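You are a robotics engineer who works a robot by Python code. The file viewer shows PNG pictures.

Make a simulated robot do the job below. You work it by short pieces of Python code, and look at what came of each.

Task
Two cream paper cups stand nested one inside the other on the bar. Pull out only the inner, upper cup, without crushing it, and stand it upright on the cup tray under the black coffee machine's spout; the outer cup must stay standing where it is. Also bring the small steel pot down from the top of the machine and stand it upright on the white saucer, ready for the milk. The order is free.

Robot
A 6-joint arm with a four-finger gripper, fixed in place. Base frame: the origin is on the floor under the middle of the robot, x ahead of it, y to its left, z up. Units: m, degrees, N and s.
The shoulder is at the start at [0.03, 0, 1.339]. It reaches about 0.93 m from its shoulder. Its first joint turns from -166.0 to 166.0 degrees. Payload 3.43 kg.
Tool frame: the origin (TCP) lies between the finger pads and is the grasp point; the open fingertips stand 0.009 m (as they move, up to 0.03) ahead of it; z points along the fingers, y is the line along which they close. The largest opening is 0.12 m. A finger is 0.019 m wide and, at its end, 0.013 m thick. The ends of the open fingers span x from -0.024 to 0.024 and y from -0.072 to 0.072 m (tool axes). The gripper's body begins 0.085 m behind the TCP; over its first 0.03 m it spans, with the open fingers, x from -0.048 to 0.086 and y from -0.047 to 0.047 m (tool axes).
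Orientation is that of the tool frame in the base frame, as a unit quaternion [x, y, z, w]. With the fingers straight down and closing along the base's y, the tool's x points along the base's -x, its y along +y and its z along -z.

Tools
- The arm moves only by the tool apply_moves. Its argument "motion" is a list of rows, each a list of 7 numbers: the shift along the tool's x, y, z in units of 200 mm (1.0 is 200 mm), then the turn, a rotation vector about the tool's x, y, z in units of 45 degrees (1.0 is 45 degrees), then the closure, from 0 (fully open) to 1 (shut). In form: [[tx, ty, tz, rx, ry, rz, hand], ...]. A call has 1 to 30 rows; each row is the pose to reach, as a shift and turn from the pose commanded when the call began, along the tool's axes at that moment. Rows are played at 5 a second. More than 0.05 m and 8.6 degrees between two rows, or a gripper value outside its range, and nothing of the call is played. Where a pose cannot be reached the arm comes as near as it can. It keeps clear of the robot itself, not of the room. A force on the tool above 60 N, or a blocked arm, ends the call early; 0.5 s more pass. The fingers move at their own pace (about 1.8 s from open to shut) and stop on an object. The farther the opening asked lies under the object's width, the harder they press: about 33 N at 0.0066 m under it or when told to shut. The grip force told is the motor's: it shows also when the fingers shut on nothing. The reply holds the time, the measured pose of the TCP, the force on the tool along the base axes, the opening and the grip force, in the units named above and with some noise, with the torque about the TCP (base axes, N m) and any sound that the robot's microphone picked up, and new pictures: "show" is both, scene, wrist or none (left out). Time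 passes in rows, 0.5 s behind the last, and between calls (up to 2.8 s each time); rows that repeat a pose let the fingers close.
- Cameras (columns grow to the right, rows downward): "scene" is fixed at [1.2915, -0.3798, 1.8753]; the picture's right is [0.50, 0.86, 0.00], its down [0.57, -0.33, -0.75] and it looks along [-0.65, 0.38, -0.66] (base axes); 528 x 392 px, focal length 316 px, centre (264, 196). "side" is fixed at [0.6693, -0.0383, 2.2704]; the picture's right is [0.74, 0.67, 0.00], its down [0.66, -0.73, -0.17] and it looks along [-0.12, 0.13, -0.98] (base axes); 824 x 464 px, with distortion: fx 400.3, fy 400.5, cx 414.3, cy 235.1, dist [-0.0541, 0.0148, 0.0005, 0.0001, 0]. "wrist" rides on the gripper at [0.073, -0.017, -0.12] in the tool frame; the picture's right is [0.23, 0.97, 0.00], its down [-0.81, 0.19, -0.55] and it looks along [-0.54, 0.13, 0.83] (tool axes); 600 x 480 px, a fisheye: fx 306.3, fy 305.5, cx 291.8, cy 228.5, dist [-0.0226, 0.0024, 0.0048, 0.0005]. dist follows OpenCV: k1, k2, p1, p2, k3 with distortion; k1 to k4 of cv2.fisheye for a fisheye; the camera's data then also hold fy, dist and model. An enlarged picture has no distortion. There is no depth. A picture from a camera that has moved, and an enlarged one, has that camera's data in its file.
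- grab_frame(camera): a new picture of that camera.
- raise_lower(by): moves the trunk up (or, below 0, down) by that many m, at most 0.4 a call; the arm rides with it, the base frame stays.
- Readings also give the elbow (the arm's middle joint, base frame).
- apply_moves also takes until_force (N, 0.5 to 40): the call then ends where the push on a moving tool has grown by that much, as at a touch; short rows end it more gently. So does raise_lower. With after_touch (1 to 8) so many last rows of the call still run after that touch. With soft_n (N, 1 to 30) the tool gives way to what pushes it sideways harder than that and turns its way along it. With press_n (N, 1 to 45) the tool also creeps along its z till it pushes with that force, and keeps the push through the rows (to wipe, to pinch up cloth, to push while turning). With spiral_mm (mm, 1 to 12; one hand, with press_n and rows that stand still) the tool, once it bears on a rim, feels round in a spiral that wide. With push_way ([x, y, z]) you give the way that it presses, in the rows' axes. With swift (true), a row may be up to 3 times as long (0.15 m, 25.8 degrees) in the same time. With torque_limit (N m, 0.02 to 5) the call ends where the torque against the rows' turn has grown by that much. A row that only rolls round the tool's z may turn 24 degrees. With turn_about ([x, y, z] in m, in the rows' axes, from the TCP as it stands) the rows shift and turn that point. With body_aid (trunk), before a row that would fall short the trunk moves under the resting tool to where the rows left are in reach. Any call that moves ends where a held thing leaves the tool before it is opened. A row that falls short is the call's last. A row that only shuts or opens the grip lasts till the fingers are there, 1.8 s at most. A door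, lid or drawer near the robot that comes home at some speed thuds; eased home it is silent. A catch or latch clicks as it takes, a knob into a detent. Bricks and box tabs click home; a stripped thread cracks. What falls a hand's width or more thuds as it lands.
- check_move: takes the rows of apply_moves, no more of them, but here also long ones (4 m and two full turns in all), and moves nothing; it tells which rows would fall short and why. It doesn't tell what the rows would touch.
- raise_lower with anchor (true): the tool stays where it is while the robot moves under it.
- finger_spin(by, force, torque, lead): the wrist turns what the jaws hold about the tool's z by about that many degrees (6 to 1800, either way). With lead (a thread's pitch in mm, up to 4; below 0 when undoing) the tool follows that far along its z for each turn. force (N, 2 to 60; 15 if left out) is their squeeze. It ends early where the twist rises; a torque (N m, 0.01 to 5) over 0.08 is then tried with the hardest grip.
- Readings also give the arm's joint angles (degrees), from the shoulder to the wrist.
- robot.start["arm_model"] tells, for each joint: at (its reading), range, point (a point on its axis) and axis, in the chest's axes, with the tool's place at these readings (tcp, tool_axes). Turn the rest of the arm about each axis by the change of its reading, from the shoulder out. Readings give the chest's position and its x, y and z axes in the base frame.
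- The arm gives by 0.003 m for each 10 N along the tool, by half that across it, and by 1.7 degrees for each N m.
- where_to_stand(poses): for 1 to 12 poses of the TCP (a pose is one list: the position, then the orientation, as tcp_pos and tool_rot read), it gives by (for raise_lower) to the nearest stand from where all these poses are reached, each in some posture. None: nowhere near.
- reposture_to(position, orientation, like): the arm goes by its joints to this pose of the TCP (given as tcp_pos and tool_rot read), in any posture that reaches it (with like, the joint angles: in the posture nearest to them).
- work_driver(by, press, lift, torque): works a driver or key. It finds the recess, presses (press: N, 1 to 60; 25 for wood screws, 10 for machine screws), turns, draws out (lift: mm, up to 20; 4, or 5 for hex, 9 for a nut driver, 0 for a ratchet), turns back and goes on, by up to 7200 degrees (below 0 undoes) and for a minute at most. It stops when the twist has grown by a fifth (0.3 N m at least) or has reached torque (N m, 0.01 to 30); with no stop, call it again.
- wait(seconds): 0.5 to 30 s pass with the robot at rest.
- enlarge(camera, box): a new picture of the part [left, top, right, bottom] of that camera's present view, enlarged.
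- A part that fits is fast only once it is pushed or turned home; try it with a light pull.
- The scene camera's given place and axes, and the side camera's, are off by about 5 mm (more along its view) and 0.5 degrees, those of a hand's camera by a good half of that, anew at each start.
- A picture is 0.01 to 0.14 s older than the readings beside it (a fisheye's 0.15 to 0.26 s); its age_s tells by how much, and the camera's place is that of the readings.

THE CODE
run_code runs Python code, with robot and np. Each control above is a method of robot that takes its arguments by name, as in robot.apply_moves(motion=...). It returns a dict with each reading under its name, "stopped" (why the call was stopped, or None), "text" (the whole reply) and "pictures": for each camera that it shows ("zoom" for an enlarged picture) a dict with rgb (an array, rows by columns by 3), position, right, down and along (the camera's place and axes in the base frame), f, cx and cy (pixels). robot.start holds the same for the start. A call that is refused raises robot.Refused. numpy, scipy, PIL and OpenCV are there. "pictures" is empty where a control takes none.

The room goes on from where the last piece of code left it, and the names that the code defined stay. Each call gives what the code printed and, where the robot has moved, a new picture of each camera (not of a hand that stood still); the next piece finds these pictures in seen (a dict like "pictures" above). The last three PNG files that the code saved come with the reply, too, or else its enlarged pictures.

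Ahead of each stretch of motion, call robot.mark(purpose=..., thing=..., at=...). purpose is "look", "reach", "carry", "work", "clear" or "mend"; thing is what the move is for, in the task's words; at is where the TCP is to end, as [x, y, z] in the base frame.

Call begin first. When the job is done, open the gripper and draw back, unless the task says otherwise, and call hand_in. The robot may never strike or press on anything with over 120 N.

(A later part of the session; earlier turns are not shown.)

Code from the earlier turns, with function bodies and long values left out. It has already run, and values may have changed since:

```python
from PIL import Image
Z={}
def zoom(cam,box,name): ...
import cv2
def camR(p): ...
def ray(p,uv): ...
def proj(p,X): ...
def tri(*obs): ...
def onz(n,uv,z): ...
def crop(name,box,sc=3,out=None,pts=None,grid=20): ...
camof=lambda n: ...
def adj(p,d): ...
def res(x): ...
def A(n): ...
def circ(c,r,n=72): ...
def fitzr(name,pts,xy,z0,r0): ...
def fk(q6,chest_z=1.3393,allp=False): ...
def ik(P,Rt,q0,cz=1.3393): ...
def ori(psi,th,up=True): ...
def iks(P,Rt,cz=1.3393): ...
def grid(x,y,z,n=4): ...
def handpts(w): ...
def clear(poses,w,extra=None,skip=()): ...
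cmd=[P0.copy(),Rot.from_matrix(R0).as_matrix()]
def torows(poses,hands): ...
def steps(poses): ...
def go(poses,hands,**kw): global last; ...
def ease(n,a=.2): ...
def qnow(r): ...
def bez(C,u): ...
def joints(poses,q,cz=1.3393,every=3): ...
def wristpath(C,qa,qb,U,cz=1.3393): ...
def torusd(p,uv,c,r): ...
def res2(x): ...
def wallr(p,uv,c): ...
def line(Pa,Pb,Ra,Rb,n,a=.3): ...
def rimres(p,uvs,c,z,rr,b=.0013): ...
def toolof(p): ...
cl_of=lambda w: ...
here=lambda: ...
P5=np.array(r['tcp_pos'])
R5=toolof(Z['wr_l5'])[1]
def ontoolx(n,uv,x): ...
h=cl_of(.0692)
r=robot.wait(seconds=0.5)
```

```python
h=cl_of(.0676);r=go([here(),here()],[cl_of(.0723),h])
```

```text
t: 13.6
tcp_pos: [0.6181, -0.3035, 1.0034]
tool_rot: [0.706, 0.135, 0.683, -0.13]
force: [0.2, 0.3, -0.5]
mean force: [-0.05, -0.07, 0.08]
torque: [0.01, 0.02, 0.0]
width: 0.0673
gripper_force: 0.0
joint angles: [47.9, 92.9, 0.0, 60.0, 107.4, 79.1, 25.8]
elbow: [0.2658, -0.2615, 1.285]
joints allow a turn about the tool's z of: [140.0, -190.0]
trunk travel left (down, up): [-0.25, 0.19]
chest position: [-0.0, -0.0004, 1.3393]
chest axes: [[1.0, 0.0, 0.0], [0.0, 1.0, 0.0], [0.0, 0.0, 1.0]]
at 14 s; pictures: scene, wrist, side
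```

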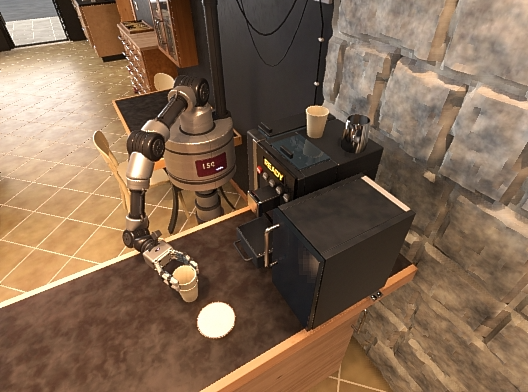

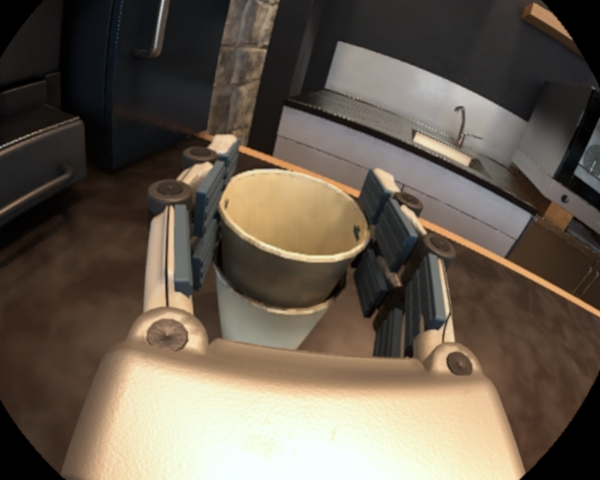

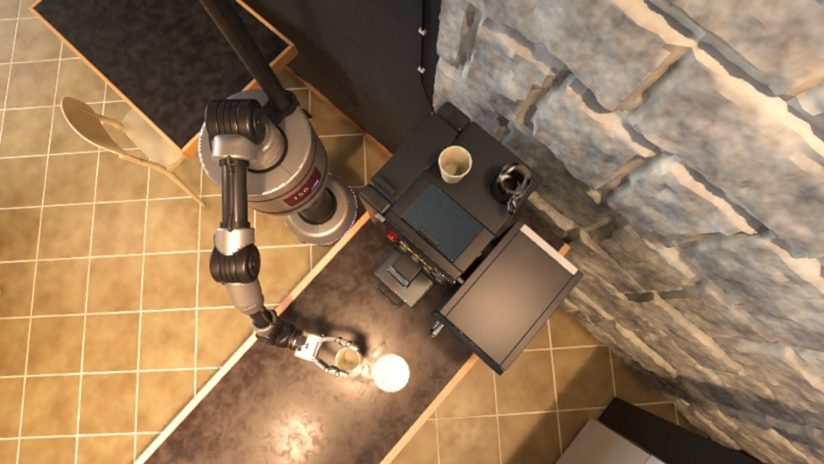

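```python
zoom('wrist',[180,170,250,270],'wr_l7');zoom('wrist',[335,200,405,290],'wr_r7');zoom('wrist',[170,110,440,340],'wr_c7');
```

```text
wr_l7 (600, 600, 3) {'position': array([ 0.5025, -0.3322,  1.0786]), 'right': array([ 0.3695, -0.9003,  0.2302]), 'down': array([-0.4674, -0.3942, -0.7914]), 'along': array([ 0.8032,  0.1848, -0.5664]), 'f': 1723.9, 'cx': 753.5, 'cy': 351.8, 'age_s': 0.209}
wr_r7 (600, 600, 3) {'position': array([ 0.5025, -0.3322,  1.0786]), 'right': array([ 0.3695, -0.9003,  0.2302]), 'down': array([-0.4674, -0.3942, -0.7914]), 'along': array([ 0.8032,  0.1848, -0.5664]), 'f': 1915.8, 'cx': -214.6, 'cy': 188.1, 'age_s': 0.209}
wr_c7 (600, 600, 3) {'position': array([ 0.5025, -0.3322,  1.0786]), 'right': array([ 0.3695, -0.9003,  0.2302]), 'down': array([-0.4674, -0.3942, -0.7914]), 'along': array([ 0.8032,  0.1848, -0.5664]), 'f': 593.4, 'cx': 265.8, 'cy': 308.6, 'age_s': 0.209}
at 14 s; pictures: wr_l7.png, wr_r7.png, wr_c7.png
```

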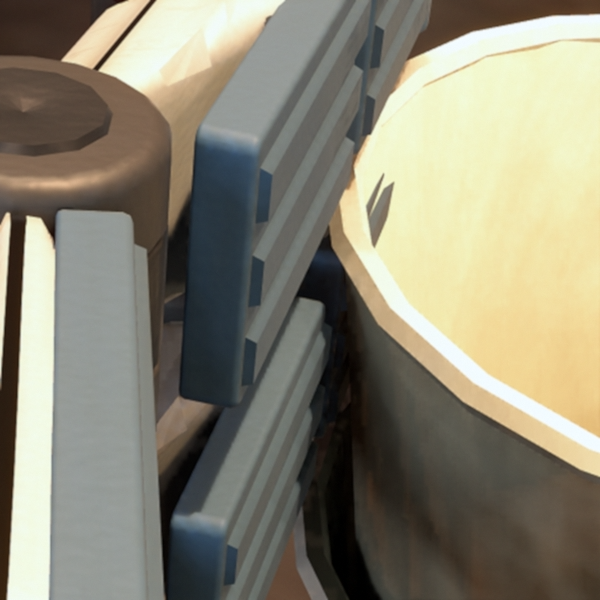

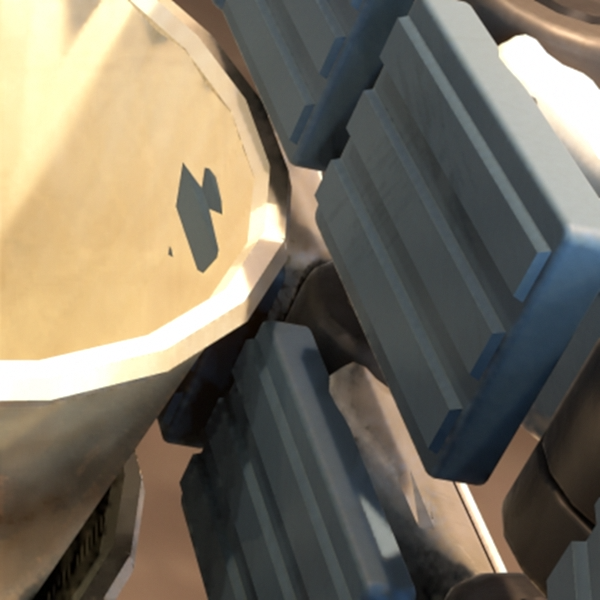

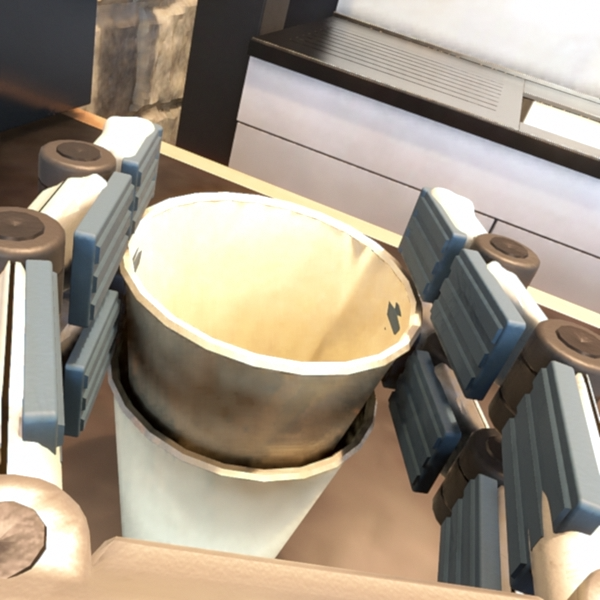

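```python
def shift(a,b,box):
    l,t,r_,bt=box
    g=lambda n:cv2.GaussianBlur(cv2.cvtColor(Z[n]['rgb'],cv2.COLOR_RGB2GRAY).astype(np.float32),(0,0),1)
    Wm=np.array([[1,0,l],[0,1,t]],np.float32)
    cc,Wm=cv2.findTransformECC(g(a)[t:bt,l:r_],g(b),Wm,cv2.MOTION_TRANSLATION,(3,100,1e-7));return (Wm[:,2]-[l,t]).round(2)
for a,b in [('wr_c2','wr_c3'),('wr_c3','wr_c4'),('wr_c4','wr_c7')]:
    print(a,b,'far',shift(a,b,(230,20,400,160)),'bar',shift(a,b,(330,490,390,560)),'inner',shift(a,b,(170,310,380,390)),'outer',shift(a,b,(150,420,340,540)))
```

```text
wr_c2 wr_c3 far [-0.68  0.62] bar [-1.01  3.38] inner [-2.27  7.66] outer [-1.9   7.25]
wr_c3 wr_c4 far [ 0.44 -0.27] bar [ 0.67 -0.17] inner [ 0.98 -0.49] outer [ 0.85 -0.26]
wr_c4 wr_c7 far [0.05 0.03] bar [0.04 0.01] inner [0.13 0.04] outer [0.12 0.2 ]
at 14 s; pictures: none, as the robot has not moved
```

```python
w=.0676
for i in range(2):
    h=cl_of(w-.0018);r=go([here(),here()],[cl_of(w+.0031),h],show='none');w-=.0018
    if r['gripper_force']>0.5: break
print(w)
zoom('wrist',[170,110,440,340],'wr_c8');print(shift('wr_c7','wr_c8',(170,310,380,390)))
```

```text
t: 15.5
tcp_pos: [0.618, -0.3035, 1.0036]
tool_rot: [0.706, 0.136, 0.682, -0.132]
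force: [-1.2, -0.5, 0.9]
mean force: [-0.21, 0.16, 0.28]
torque: [0.02, -0.03, 0.0]
width: 0.0663
gripper_force: 2.7
joint angles: [47.9, 92.8, 0.0, 60.1, 107.3, 79.1, 25.8]
elbow: [0.2679, -0.2612, 1.2844]
joints allow a turn about the tool's z of: [140.0, -190.0]
trunk travel left (down, up): [-0.25, 0.19]
chest position: [-0.0, -0.0004, 1.3393]
chest axes: [[1.0, 0.0, 0.0], [0.0, 1.0, 0.0], [0.0, 0.0, 1.0]]
stopped in row 2: the held thing left the tool; the commanded pose is now the measured one
0.0658
wr_c8 (600, 600, 3) {'position': array([ 0.5024, -0.3322,  1.0788]), 'right': array([ 0.3695, -0.9003,  0.2303]), 'down': array([-0.468 , -0.3944, -0.7909]), 'along': array([ 0.8028,  0.1844, -0.567 ]), 'f': 593.4, 'cx': 265.8, 'cy': 308.6, 'age_s': 0.216}
[ 1.82 -3.15]
at 16 s; pictures: scene, wrist, side, wr_c8.png
```

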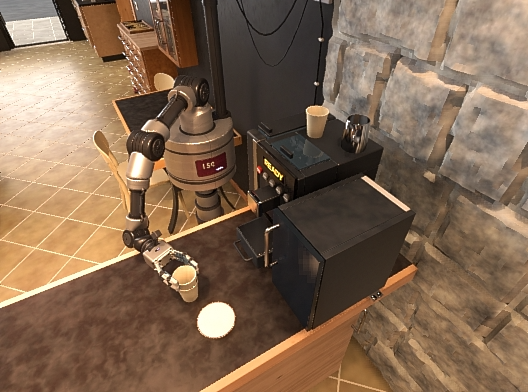

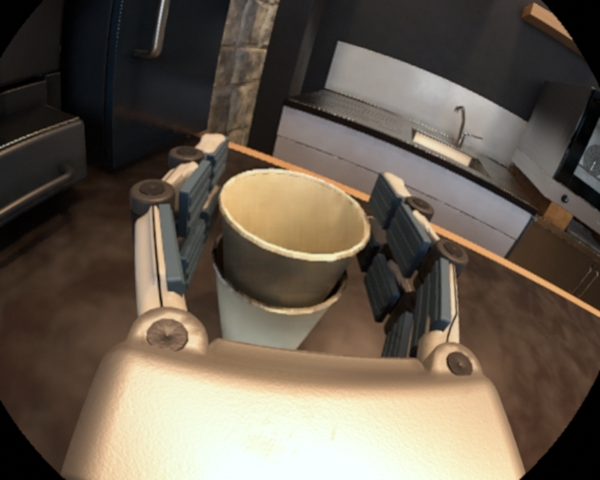

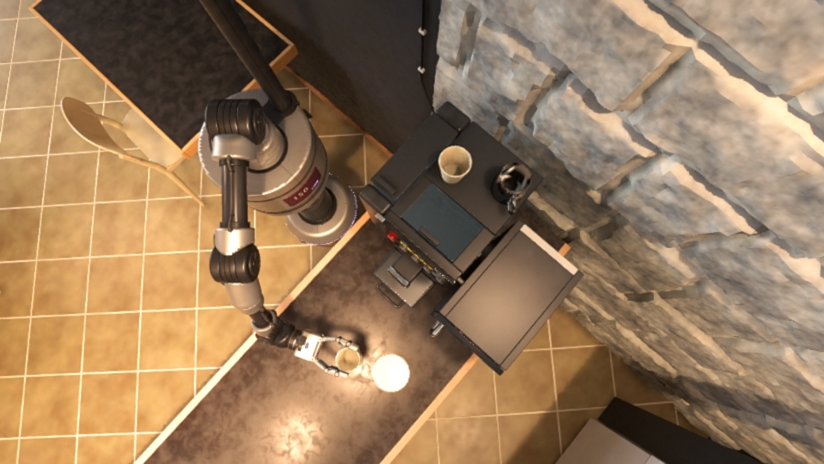

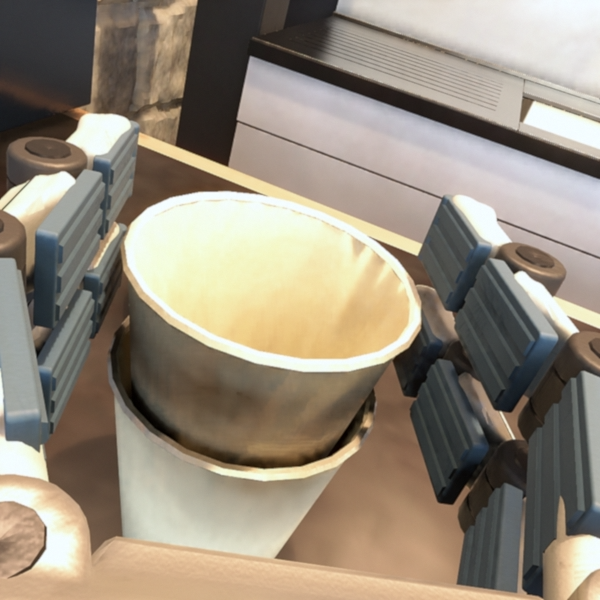

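```python
zoom('side',[320,335,375,385],'sd_c8');zoom('scene',[150,250,215,305],'sc_c8');zoom('wrist',[170,110,440,340],'wr_c9');
```

```text
sd_c8 (460, 824, 3) {'position': array([ 0.6693, -0.0383,  2.2704]), 'right': array([0.7439, 0.6683, 0.    ]), 'down': array([ 0.6582, -0.7326, -0.1734]), 'along': array([-0.1159,  0.129 , -0.9849]), 'f': 3603.6, 'cx': 1018.3, 'cy': -901.9, 'age_s': 0.071}
sc_c8 (392, 528, 3) {'position': array([ 1.2915, -0.3798,  1.8753]), 'right': array([0.504 , 0.8637, 0.    ]), 'down': array([ 0.5681, -0.3315, -0.7532]), 'along': array([-0.6506,  0.3796, -0.6577]), 'f': 2250.3, 'cx': 844.9, 'cy': -384.9, 'age_s': 0.071}
wr_c9 (600, 600, 3) {'position': array([ 0.5024, -0.3322,  1.0788]), 'right': array([ 0.3695, -0.9003,  0.2303]), 'down': array([-0.468 , -0.3944, -0.7909]), 'along': array([ 0.8028,  0.1844, -0.567 ]), 'f': 593.4, 'cx': 265.8, 'cy': 308.6, 'age_s': 0.216}
at 16 s; pictures: sd_c8.png, sc_c8.png, wr_c9.png
```

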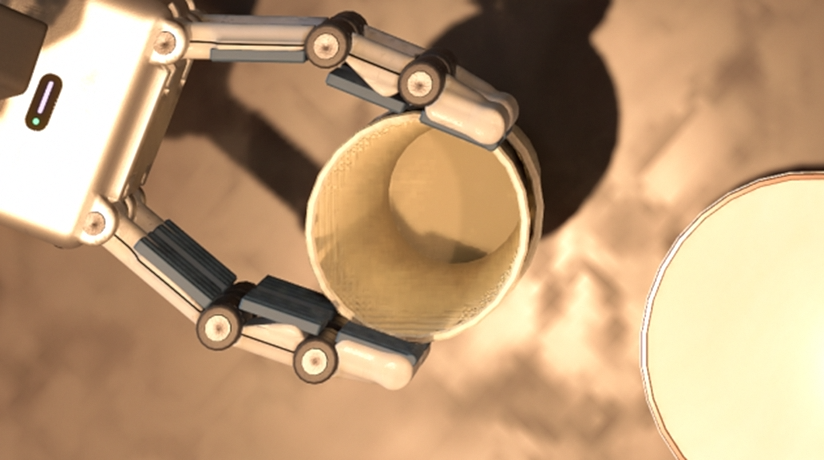

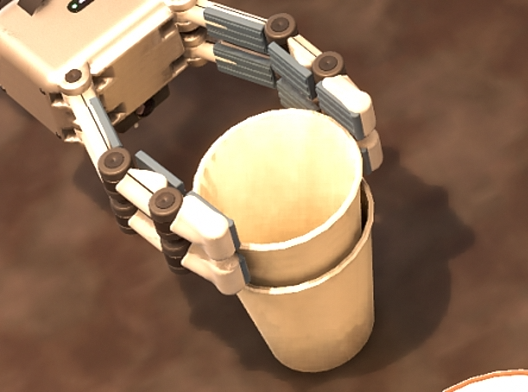

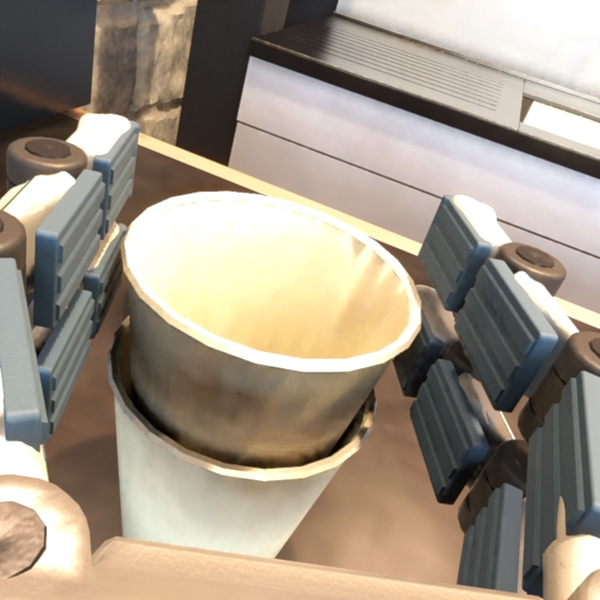

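```python
r=robot.wait(seconds=0.5);print(r['width'],r['gripper_force'],r['mean force'],r['tcp_pos'])
zoom('wrist',[170,110,440,340],'wr_c10');zoom('side',[320,335,375,385],'sd_c10');
```

```text
0.0668 3.9 [-0.2, -0.07, 0.21] [0.6179, -0.3035, 1.0037]
wr_c10 (600, 600, 3) {'position': array([ 0.5024, -0.3322,  1.0789]), 'right': array([ 0.3694, -0.9003,  0.2303]), 'down': array([-0.4677, -0.3943, -0.7911]), 'along': array([ 0.803 ,  0.1845, -0.5667]), 'f': 593.4, 'cx': 265.8, 'cy': 308.6, 'age_s': 0.225}
sd_c10 (460, 824, 3) {'position': array([ 0.6693, -0.0383,  2.2704]), 'right': array([0.7439, 0.6683, 0.    ]), 'down': array([ 0.6582, -0.7326, -0.1734]), 'along': array([-0.1159,  0.129 , -0.9849]), 'f': 3603.6, 'cx': 1018.3, 'cy': -901.9, 'age_s': 0.046}
at 16 s; pictures: scene, wrist, side, wr_c10.png, sd_c10.png
```

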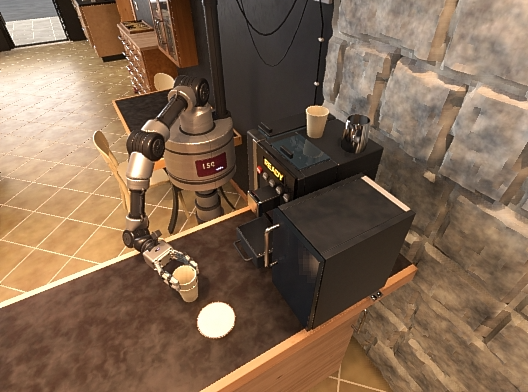

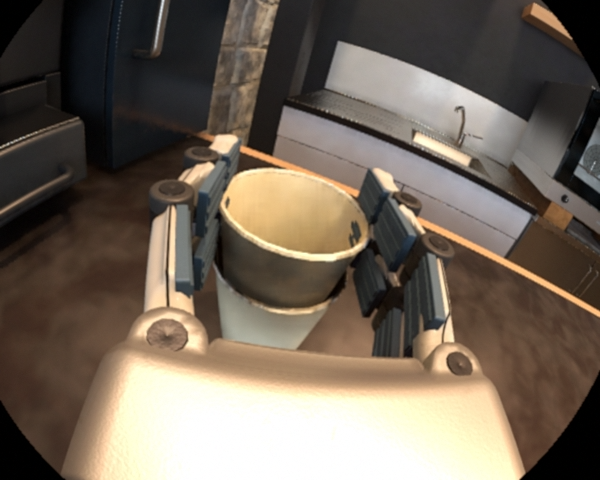

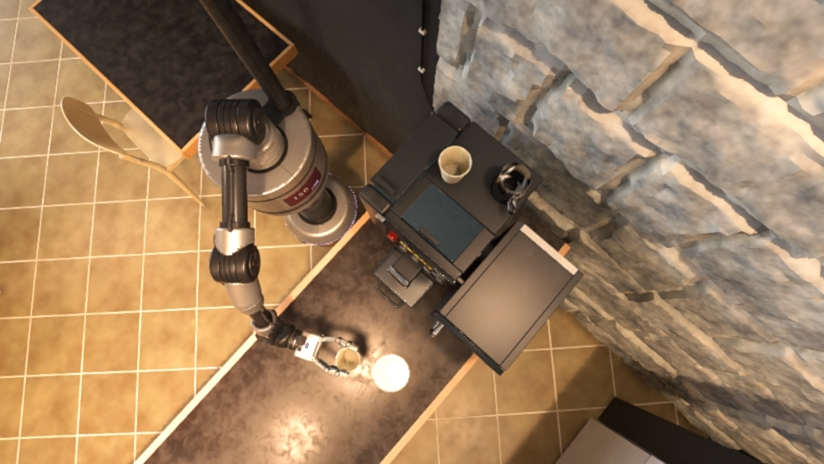

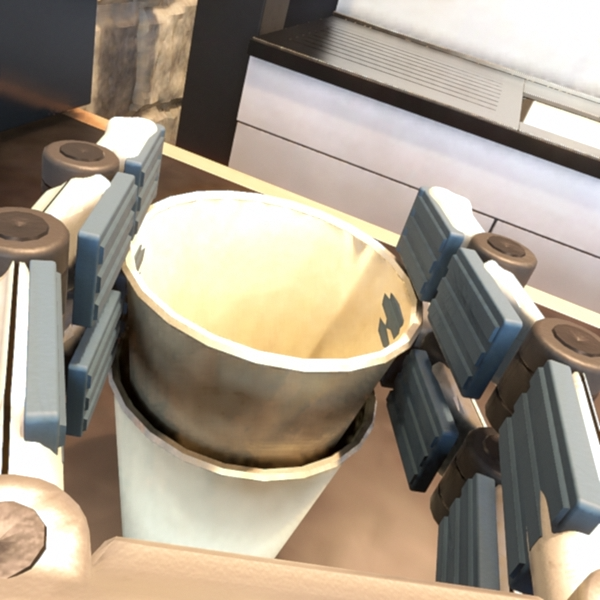

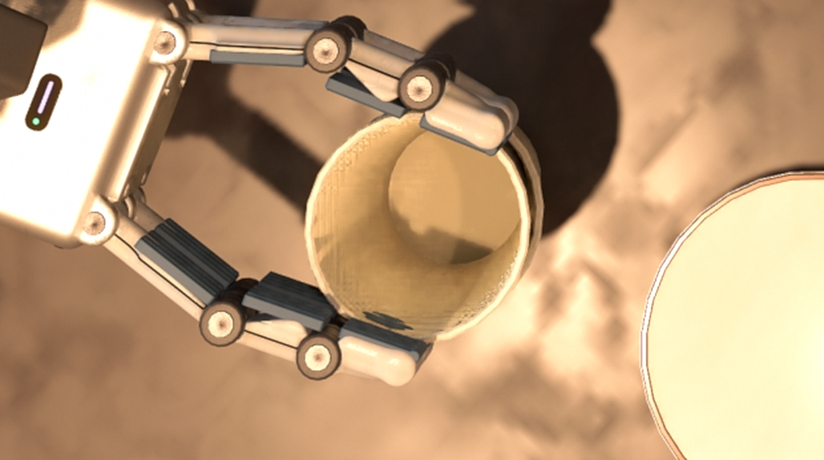

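```python
Plift=cmd[0]+[0,0,.088]
robot.mark(purpose='work',thing='inner paper cup, pulled out of the outer cup',at=[float(v) for v in Plift])
r=go(line(cmd[0],cmd[0]+[0,0,.022],cmd[1],cmd[1],6),h)
zoom('wrist',[170,130,440,360],'wr_c11');zoom('scene',[150,250,215,305],'sc_c11');
```

```text
t: 17.6
tcp_pos: [0.6174, -0.3034, 1.0253]
tool_rot: [0.706, 0.136, 0.682, -0.131]
force: [-0.1, -0.4, 0.3]
torque: [0.01, 0.01, 0.03]
width: 0.0668
gripper_force: 3.2
joint angles: [47.9, 88.7, 0.0, 64.9, 107.5, 79.3, 25.0]
elbow: [0.2678, -0.263, 1.3094]
joints allow a turn about the tool's z of: [140.0, -190.0]
trunk travel left (down, up): [-0.25, 0.19]
chest position: [-0.0, -0.0004, 1.3393]
chest axes: [[1.0, 0.0, 0.0], [0.0, 1.0, 0.0], [0.0, 0.0, 1.0]]
wr_c11 (600, 600, 3) {'position': array([ 0.5013, -0.3317,  1.1026]), 'right': array([ 0.3682, -0.9008,  0.2301]), 'down': array([-0.4682, -0.3935, -0.7912]), 'along': array([ 0.8032,  0.1836, -0.5666]), 'f': 584.4, 'cx': 265.6, 'cy': 258.6, 'age_s': 0.227}
sc_c11 (392, 528, 3) {'position': array([ 1.2915, -0.3798,  1.8753]), 'right': array([0.504 , 0.8637, 0.    ]), 'down': array([ 0.5681, -0.3315, -0.7532]), 'along': array([-0.6506,  0.3796, -0.6577]), 'f': 2250.3, 'cx': 844.9, 'cy': -384.9, 'age_s': 0.114}
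at 18 s; pictures: scene, wrist, side, wr_c11.png, sc_c11.png
```

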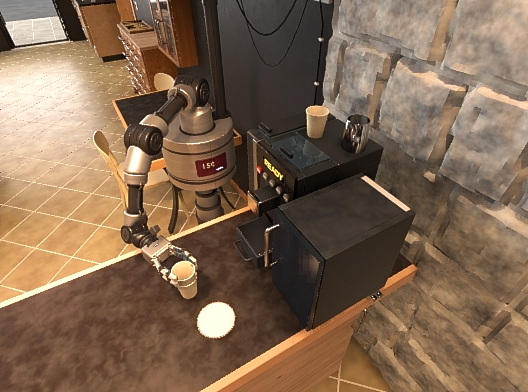

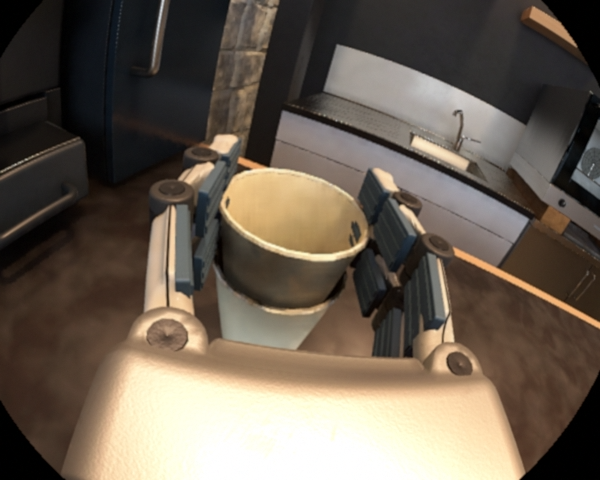

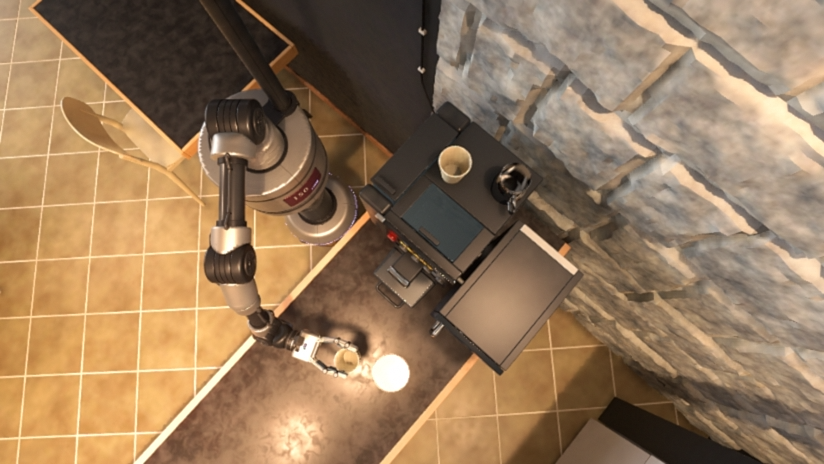

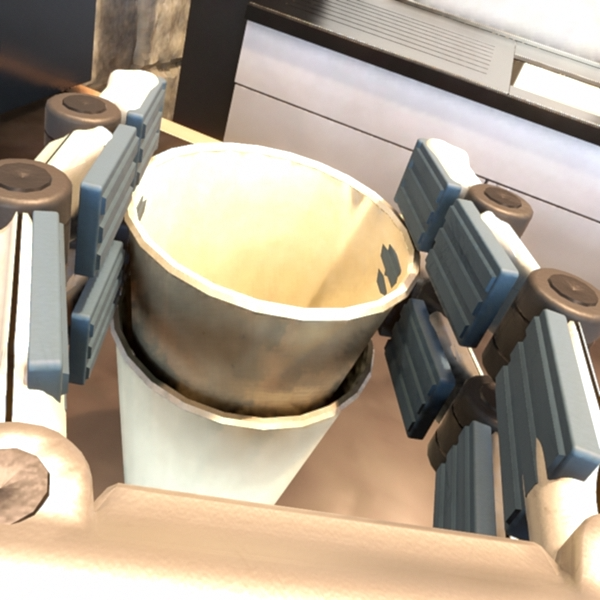

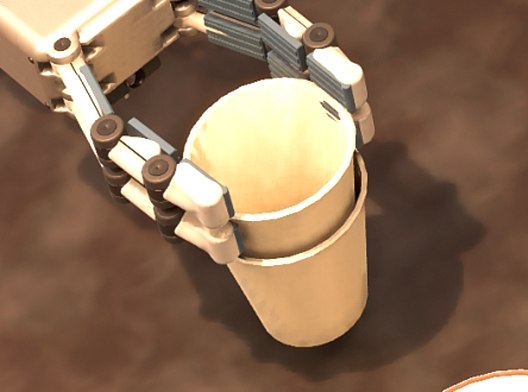

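```python
zoom('wrist',[170,110,440,340],'wr_c12')
BI=(170,310,380,390);BO=(170,490,340,545)
for a,b in [('wr_c7','wr_c8'),('wr_c8','wr_c10'),('wr_c10','wr_c12')]: print(a,b,'inner',shift(a,b,BI),'outer rim',shift(a,b,(220,464,330,495)))
r=robot.wait(seconds=1.5);print(r['text'])
zoom('wrist',[170,110,440,340],'wr_c13');zoom('scene',[150,250,215,305],'sc_c13');zoom('wrist',[200,230,370,330],'wr_d13')
print('inner',shift('wr_c12','wr_c13',BI),'outer rim',shift('wr_c12','wr_c13',(220,464,330,495)))
```

```text
wr_c12 (600, 600, 3) {'position': array([ 0.5013, -0.3317,  1.1026]), 'right': array([ 0.3682, -0.9008,  0.2301]), 'down': array([-0.4682, -0.3935, -0.7912]), 'along': array([ 0.8032,  0.1836, -0.5666]), 'f': 593.4, 'cx': 265.8, 'cy': 308.6, 'age_s': 0.227}
wr_c7 wr_c8 inner [ 1.82 -3.15] outer rim [ 0.5  -0.96]
wr_c8 wr_c10 inner [-0.72 -0.2 ] outer rim [0.12 0.47]
wr_c10 wr_c12 inner [-0.15 -0.29] outer rim [-0.83  1.41]
t: 19.1
tcp_pos: [0.6173, -0.3033, 1.0251]
tool_rot: [0.707, 0.136, 0.682, -0.131]
force: [0.7, 0.0, 0.1]
mean force: [0.07, 0.03, -0.12]
torque: [0.0, -0.02, -0.01]
width: 0.0668
gripper_force: 3.7
joint angles: [47.9, 88.7, 0.0, 64.9, 107.5, 79.3, 25.1]
elbow: [0.2678, -0.263, 1.3094]
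trunk travel left (down, up): [-0.25, 0.19]
chest position: [-0.0, -0.0004, 1.3393]
chest axes: [[1.0, 0.0, 0.0], [0.0, 1.0, 0.0], [0.0, 0.0, 1.0]]
wr_c13 (600, 600, 3) {'position': array([ 0.5013, -0.3317,  1.1024]), 'right': array([ 0.3686, -0.9008,  0.2297]), 'down': array([-0.4681, -0.3934, -0.7913]), 'along': array([ 0.8031,  0.1842, -0.5666]), 'f': 593.4, 'cx': 265.8, 'cy': 308.6, 'age_s': 0.222}
sc_c13 (392, 528, 3) {'position': array([ 1.2915, -0.3798,  1.8753]), 'right': array([0.504 , 0.8637, 0.    ]), 'down': array([ 0.5681, -0.3315, -0.7532]), 'along': array([-0.6506,  0.3796, -0.6577]), 'f': 2250.3, 'cx': 844.9, 'cy': -384.9, 'age_s': 0.076}
wr_d13 (600, 600, 3) {'position': array([ 0.5013, -0.3317,  1.1024]), 'right': array([ 0.3686, -0.9008,  0.2297]), 'down': array([-0.4681, -0.3934, -0.7913]), 'along': array([ 0.8031,  0.1842, -0.5666]), 'f': 1007.5, 'cx': 325.2, 'cy': 116.8, 'age_s': 0.222}
inner [0.17 0.45] outer rim [-0.69  1.66]
at 19 s; pictures: scene, wrist, side, wr_c13.png, sc_c13.png, wr_d13.png
```

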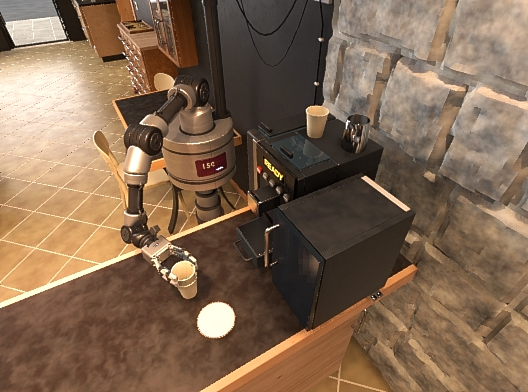

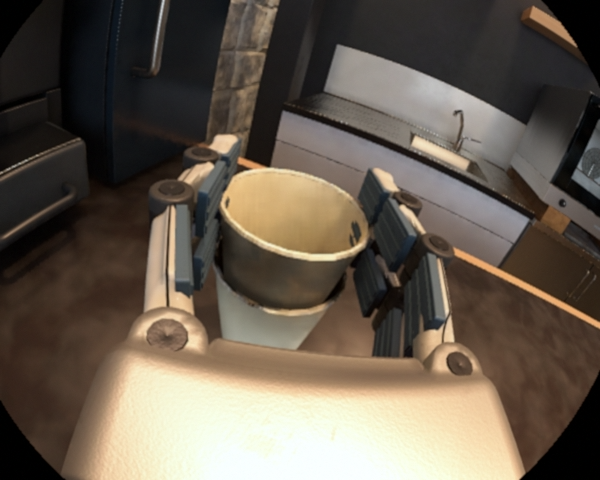

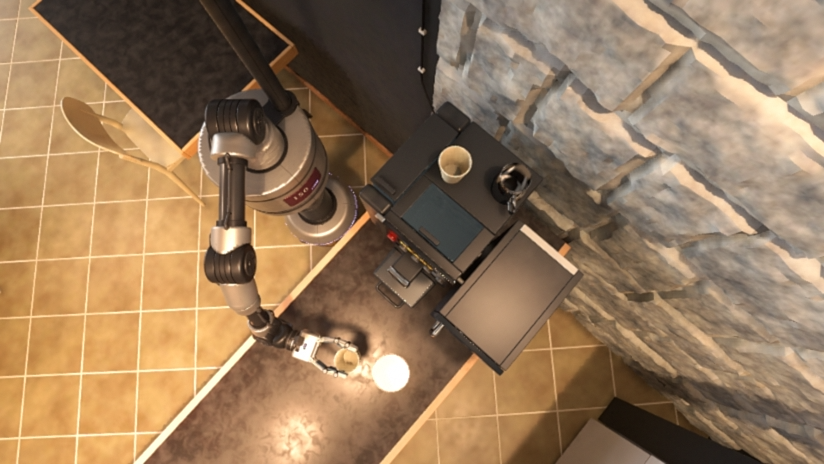

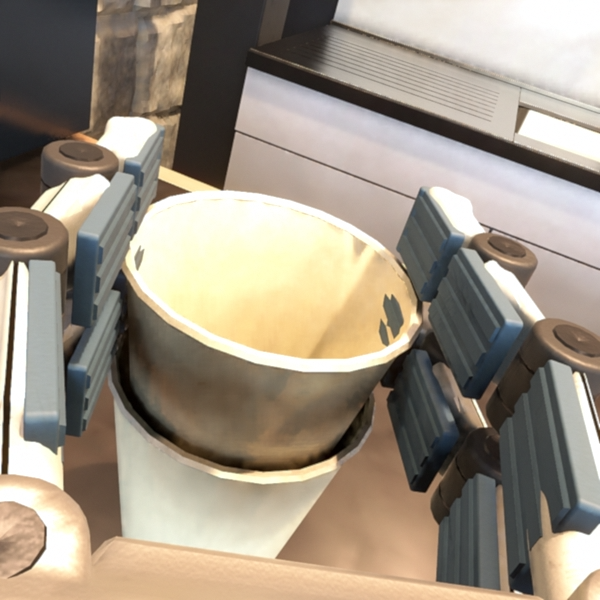

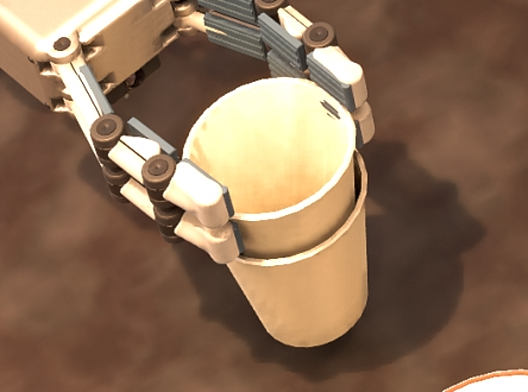

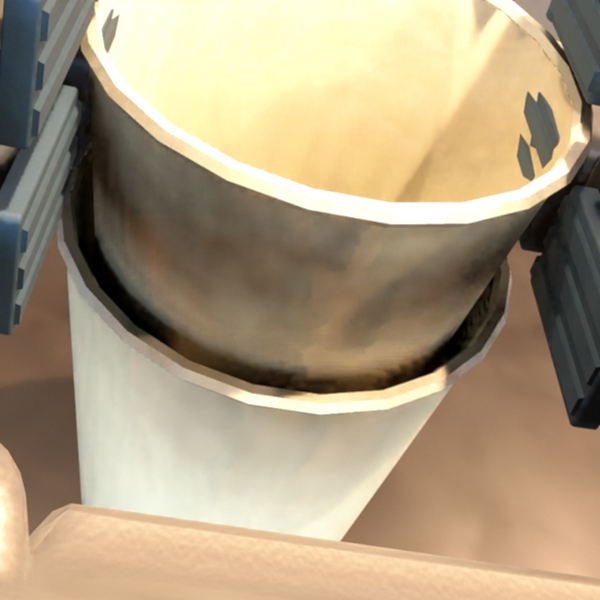

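```python
r=robot.wait(seconds=10);print(r['text'])
zoom('wrist',[170,110,440,340],'wr_c14');zoom('scene',[150,250,215,305],'sc_c14');
```

```text
t: 29.1
tcp_pos: [0.6173, -0.3033, 1.0251]
tool_rot: [0.707, 0.136, 0.682, -0.131]
force: [0.8, -0.1, -0.3]
mean force: [0.01, -0.17, -0.17]
torque: [0.03, 0.02, 0.0]
width: 0.0668
gripper_force: 4.1
joint angles: [47.9, 88.7, 0.0, 64.9, 107.5, 79.3, 25.1]
elbow: [0.2678, -0.263, 1.3094]
trunk travel left (down, up): [-0.25, 0.19]
chest position: [-0.0, -0.0004, 1.3393]
chest axes: [[1.0, 0.0, 0.0], [0.0, 1.0, 0.0], [0.0, 0.0, 1.0]]
wr_c14 (600, 600, 3) {'position': array([ 0.5013, -0.3317,  1.1024]), 'right': array([ 0.3686, -0.9007,  0.2297]), 'down': array([-0.468 , -0.3934, -0.7913]), 'along': array([ 0.8031,  0.1842, -0.5665]), 'f': 593.4, 'cx': 265.8, 'cy': 308.6, 'age_s': 0.224}
sc_c14 (392, 528, 3) {'position': array([ 1.2915, -0.3798,  1.8753]), 'right': array([0.504 , 0.8637, 0.    ]), 'down': array([ 0.5681, -0.3315, -0.7532]), 'along': array([-0.6506,  0.3796, -0.6577]), 'f': 2250.3, 'cx': 844.9, 'cy': -384.9, 'age_s': 0.112}
at 29 s; pictures: scene, wrist, side, wr_c14.png, sc_c14.png
```

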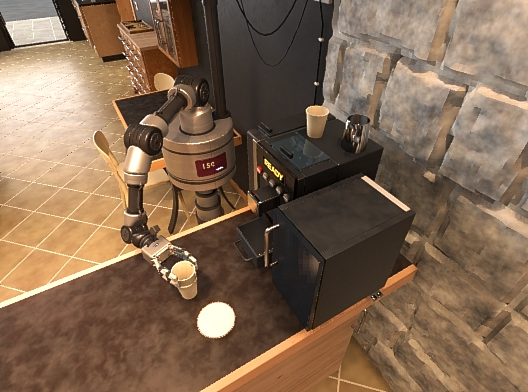

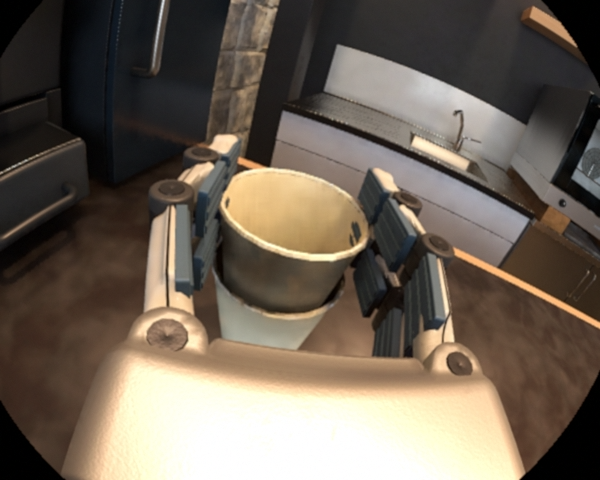

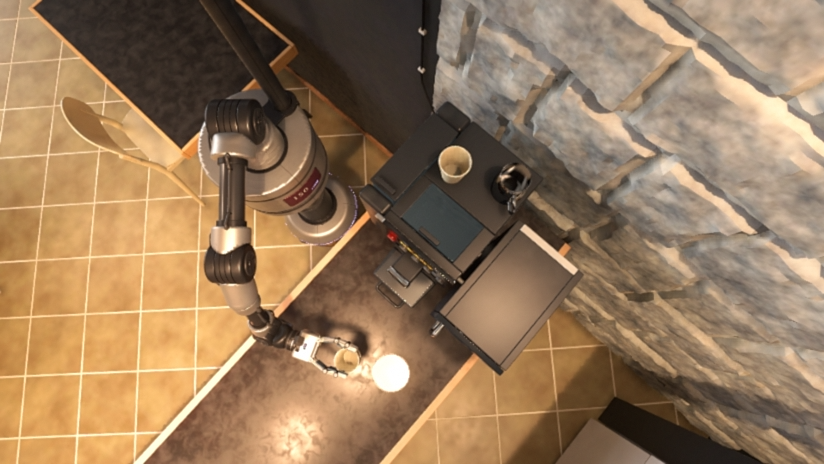

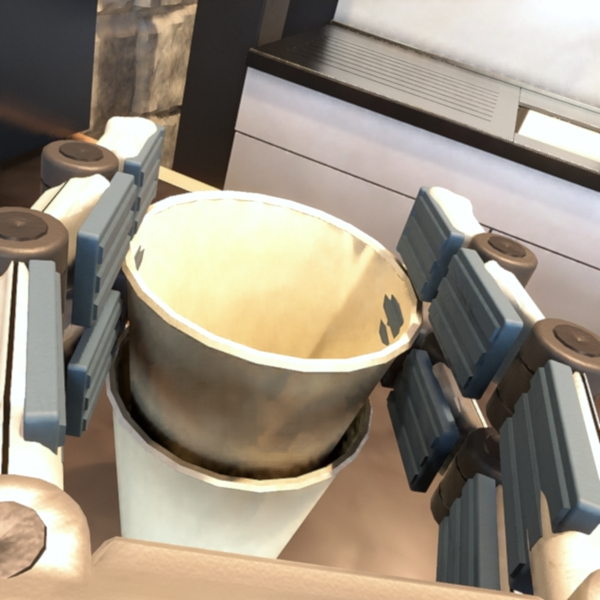

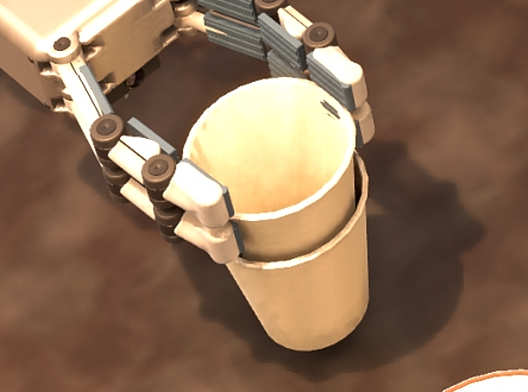

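```python
def outer_drop(name):
    g=cv2.GaussianBlur(cv2.cvtColor(Z[name]['rgb'],cv2.COLOR_RGB2GRAY).astype(np.float32),(0,0),1)[440:545,250:270].mean(1)
    return 440+int(np.argmax(np.diff(g)))
print([outer_drop(n) for n in('wr_c10','wr_c12','wr_c13','wr_c14')])
prev=outer_drop('wr_c14')
for i in range(4):
    r=robot.wait(seconds=5);Z['wr_c15']=robot.enlarge(camera='wrist',box=[170,110,440,340])['pictures']['zoom'];v=outer_drop('wr_c15')
    print(r['t'],v,r['gripper_force'],r['mean force'],[k for k in r if 'sound' in k])
    if abs(v-prev)>10: break
    prev=v
Image.fromarray(Z['wr_c15']['rgb']).save('wr_c15.png');zoom('scene',[150,250,215,305],'sc_c15');
```

```text
[468, 469, 470, 479]
34.1 481 4.0 [-0.14, 0.02, -0.31] []
39.1 482 3.1 [-0.07, -0.11, -0.18] []
44.1 482 3.3 [0.11, -0.05, -0.09] []
49.1 482 3.1 [-0.08, 0.0, -0.2] []
sc_c15 (392, 528, 3) {'position': array([ 1.2915, -0.3798,  1.8753]), 'right': array([0.504 , 0.8637, 0.    ]), 'down': array([ 0.5681, -0.3315, -0.7532]), 'along': array([-0.6506,  0.3796, -0.6577]), 'f': 2250.3, 'cx': 844.9, 'cy': -384.9, 'age_s': 0.115}
at 49 s; pictures: scene, wrist, side, wr_c15.png, sc_c15.png
```

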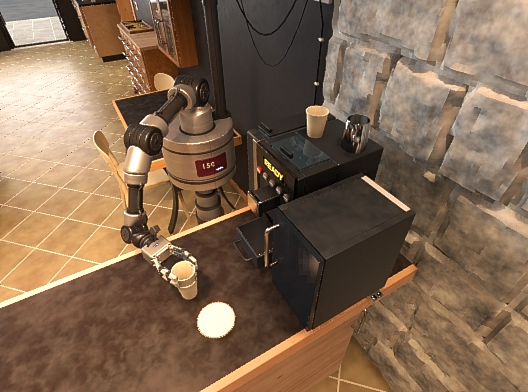

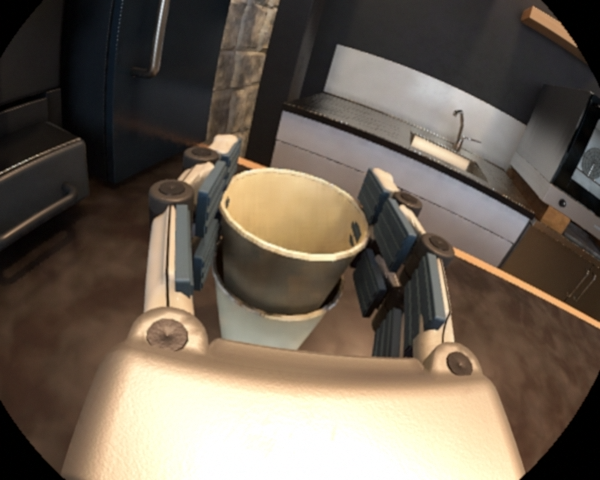

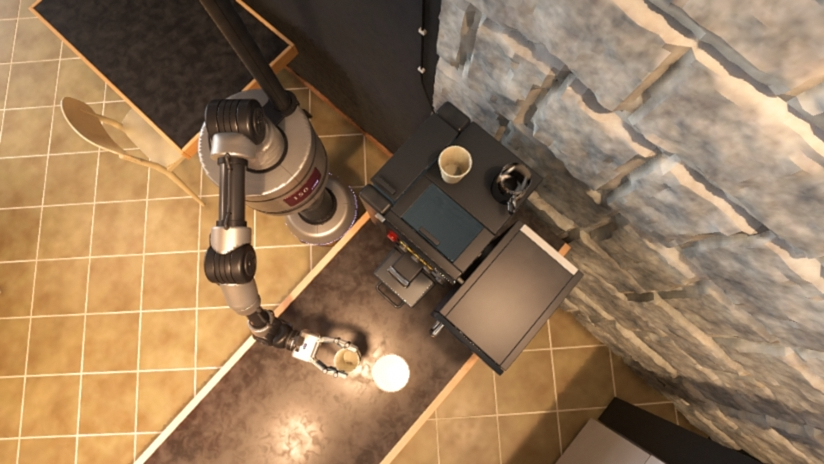

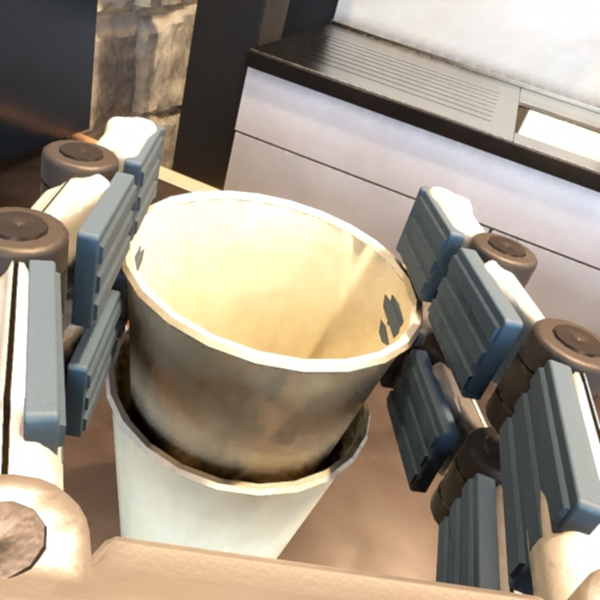

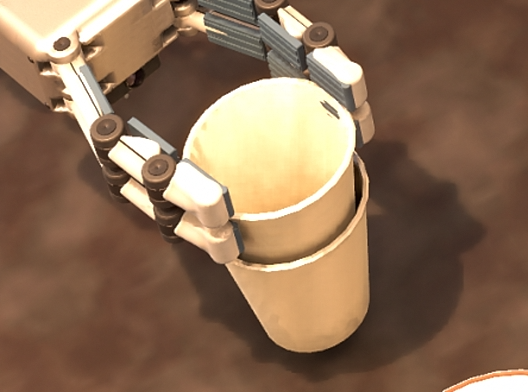

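```python
def over(a,b,out,box=None,sc=2):
    g=lambda n:cv2.cvtColor(Z[n]['rgb'],cv2.COLOR_RGB2GRAY)
    im=np.dstack([g(a),g(b),g(b)]);crop(im,box or (0,0,im.shape[1],im.shape[0]),sc,out,grid=50)
over('wr_c14','wr_c15','a.png',(80,280,420,570),3)
over('wr_c12','wr_c14','b.png',(80,280,420,570),3)
over('sc_c11','sc_c15','c.png',(170,60,400,370),3)
```

```text
at 49 s; pictures: a.png, b.png, c.png
```

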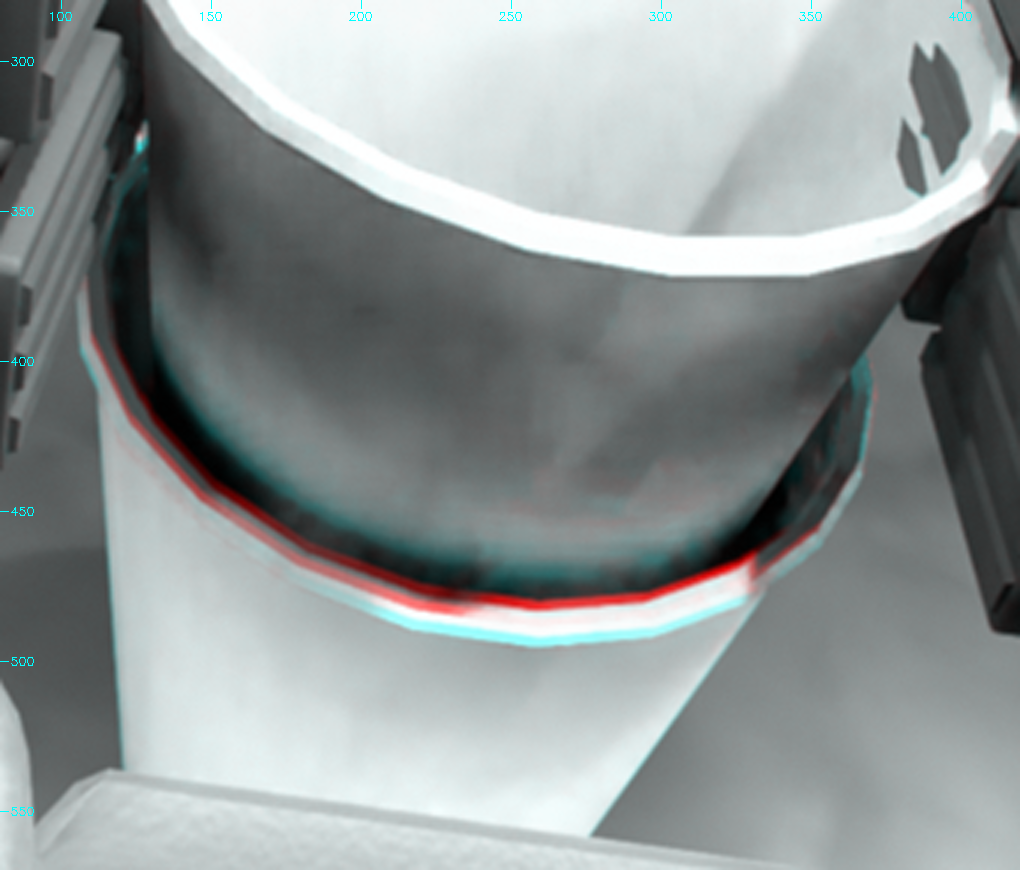

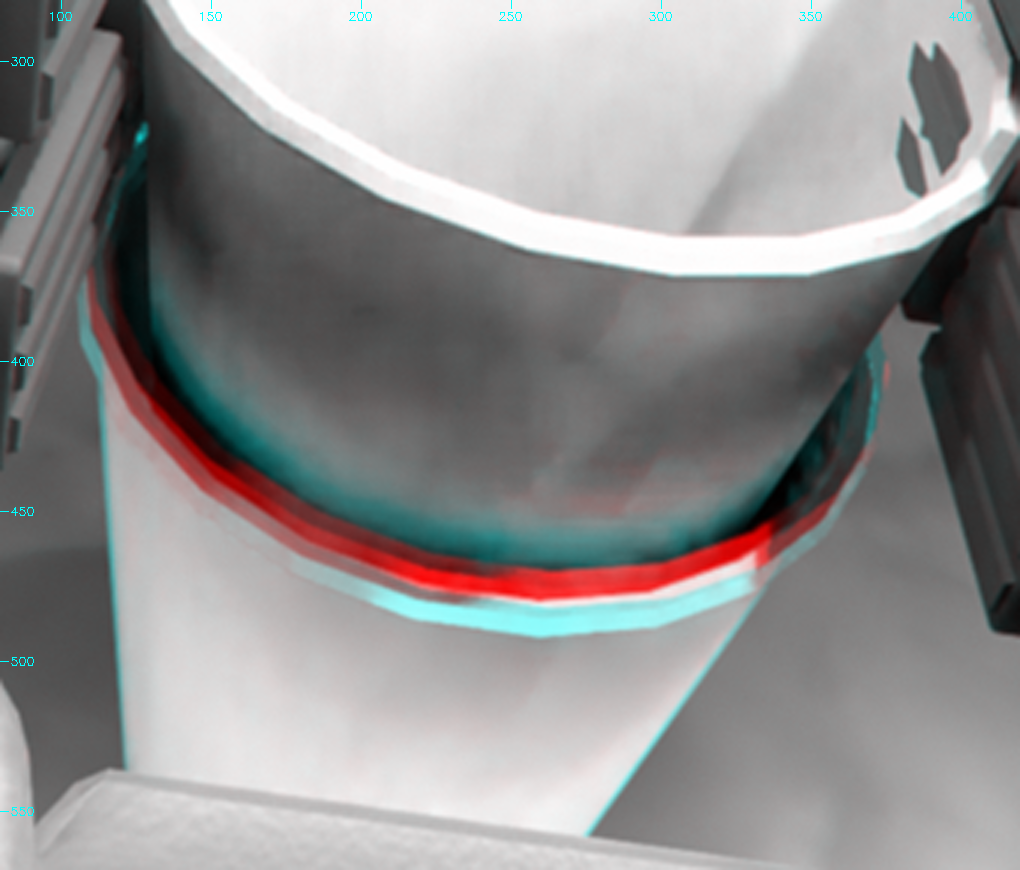

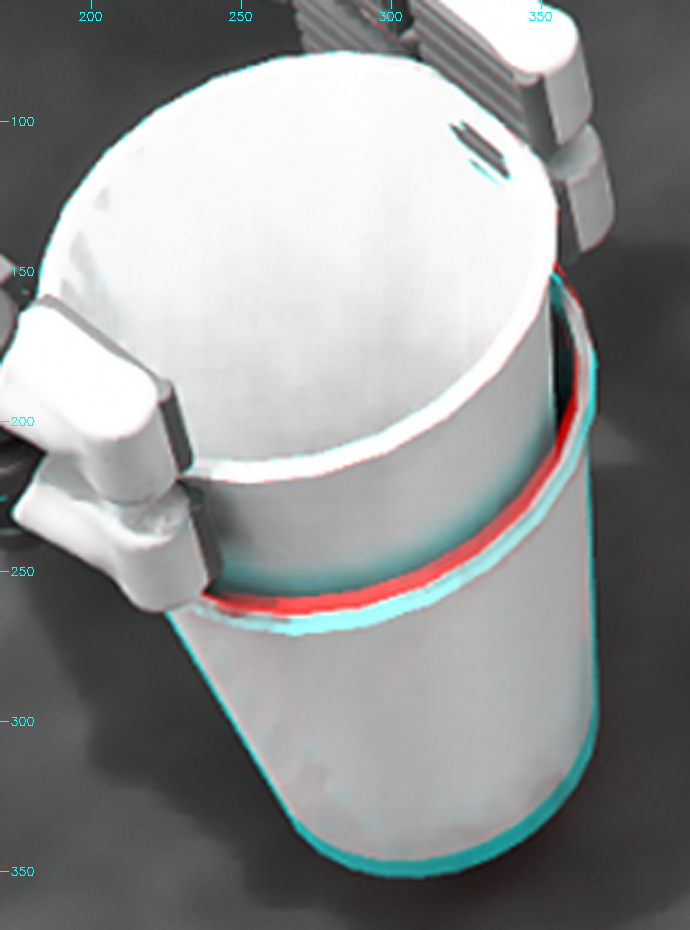

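```python
robot.mark(purpose='work',thing='inner paper cup, shaken loose from the outer cup',at=[float(v) for v in cmd[0]])
up=lambda dz:(cmd[0]+[0,0,dz],cmd[1].copy())
r=go([up(d) for d in(.03,-.006,.03,-.006,.03,-.006,.03,0)],h,swift=True)
zoom('wrist',[170,110,440,340],'wr_c16');zoom('scene',[150,250,215,305],'sc_c16');print(outer_drop('wr_c16'))
```

```text
t: 51.3
tcp_pos: [0.6176, -0.3035, 1.0237]
tool_rot: [0.707, 0.135, 0.682, -0.13]
force: [-0.7, -0.5, -0.1]
torque: [0.01, 0.01, 0.0]
width: 0.0668
gripper_force: 4.1
joint angles: [47.9, 89.1, 0.0, 64.3, 107.4, 79.3, 25.3]
elbow: [0.2688, -0.2632, 1.3077]
joints allow a turn about the tool's z of: [140.0, -190.0]
trunk travel left (down, up): [-0.25, 0.19]
chest position: [-0.0001, -0.0003, 1.3393]
chest axes: [[1.0, 0.0, 0.0], [0.0, 1.0, -0.0001], [0.0, 0.0001, 1.0]]
wr_c16 (600, 600, 3) {'position': array([ 0.5029, -0.3326,  1.1017]), 'right': array([ 0.3685, -0.9003,  0.2313]), 'down': array([-0.468 , -0.3946, -0.7907]), 'along': array([ 0.8032,  0.1832, -0.5668]), 'f': 593.4, 'cx': 265.8, 'cy': 308.6, 'age_s': 0.22}
sc_c16 (392, 528, 3) {'position': array([ 1.2915, -0.3798,  1.8753]), 'right': array([0.504 , 0.8637, 0.    ]), 'down': array([ 0.5681, -0.3315, -0.7532]), 'along': array([-0.6506,  0.3796, -0.6577]), 'f': 2250.3, 'cx': 844.9, 'cy': -384.9, 'age_s': 0.075}
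482
at 51 s; pictures: scene, wrist, side, wr_c16.png, sc_c16.png
```

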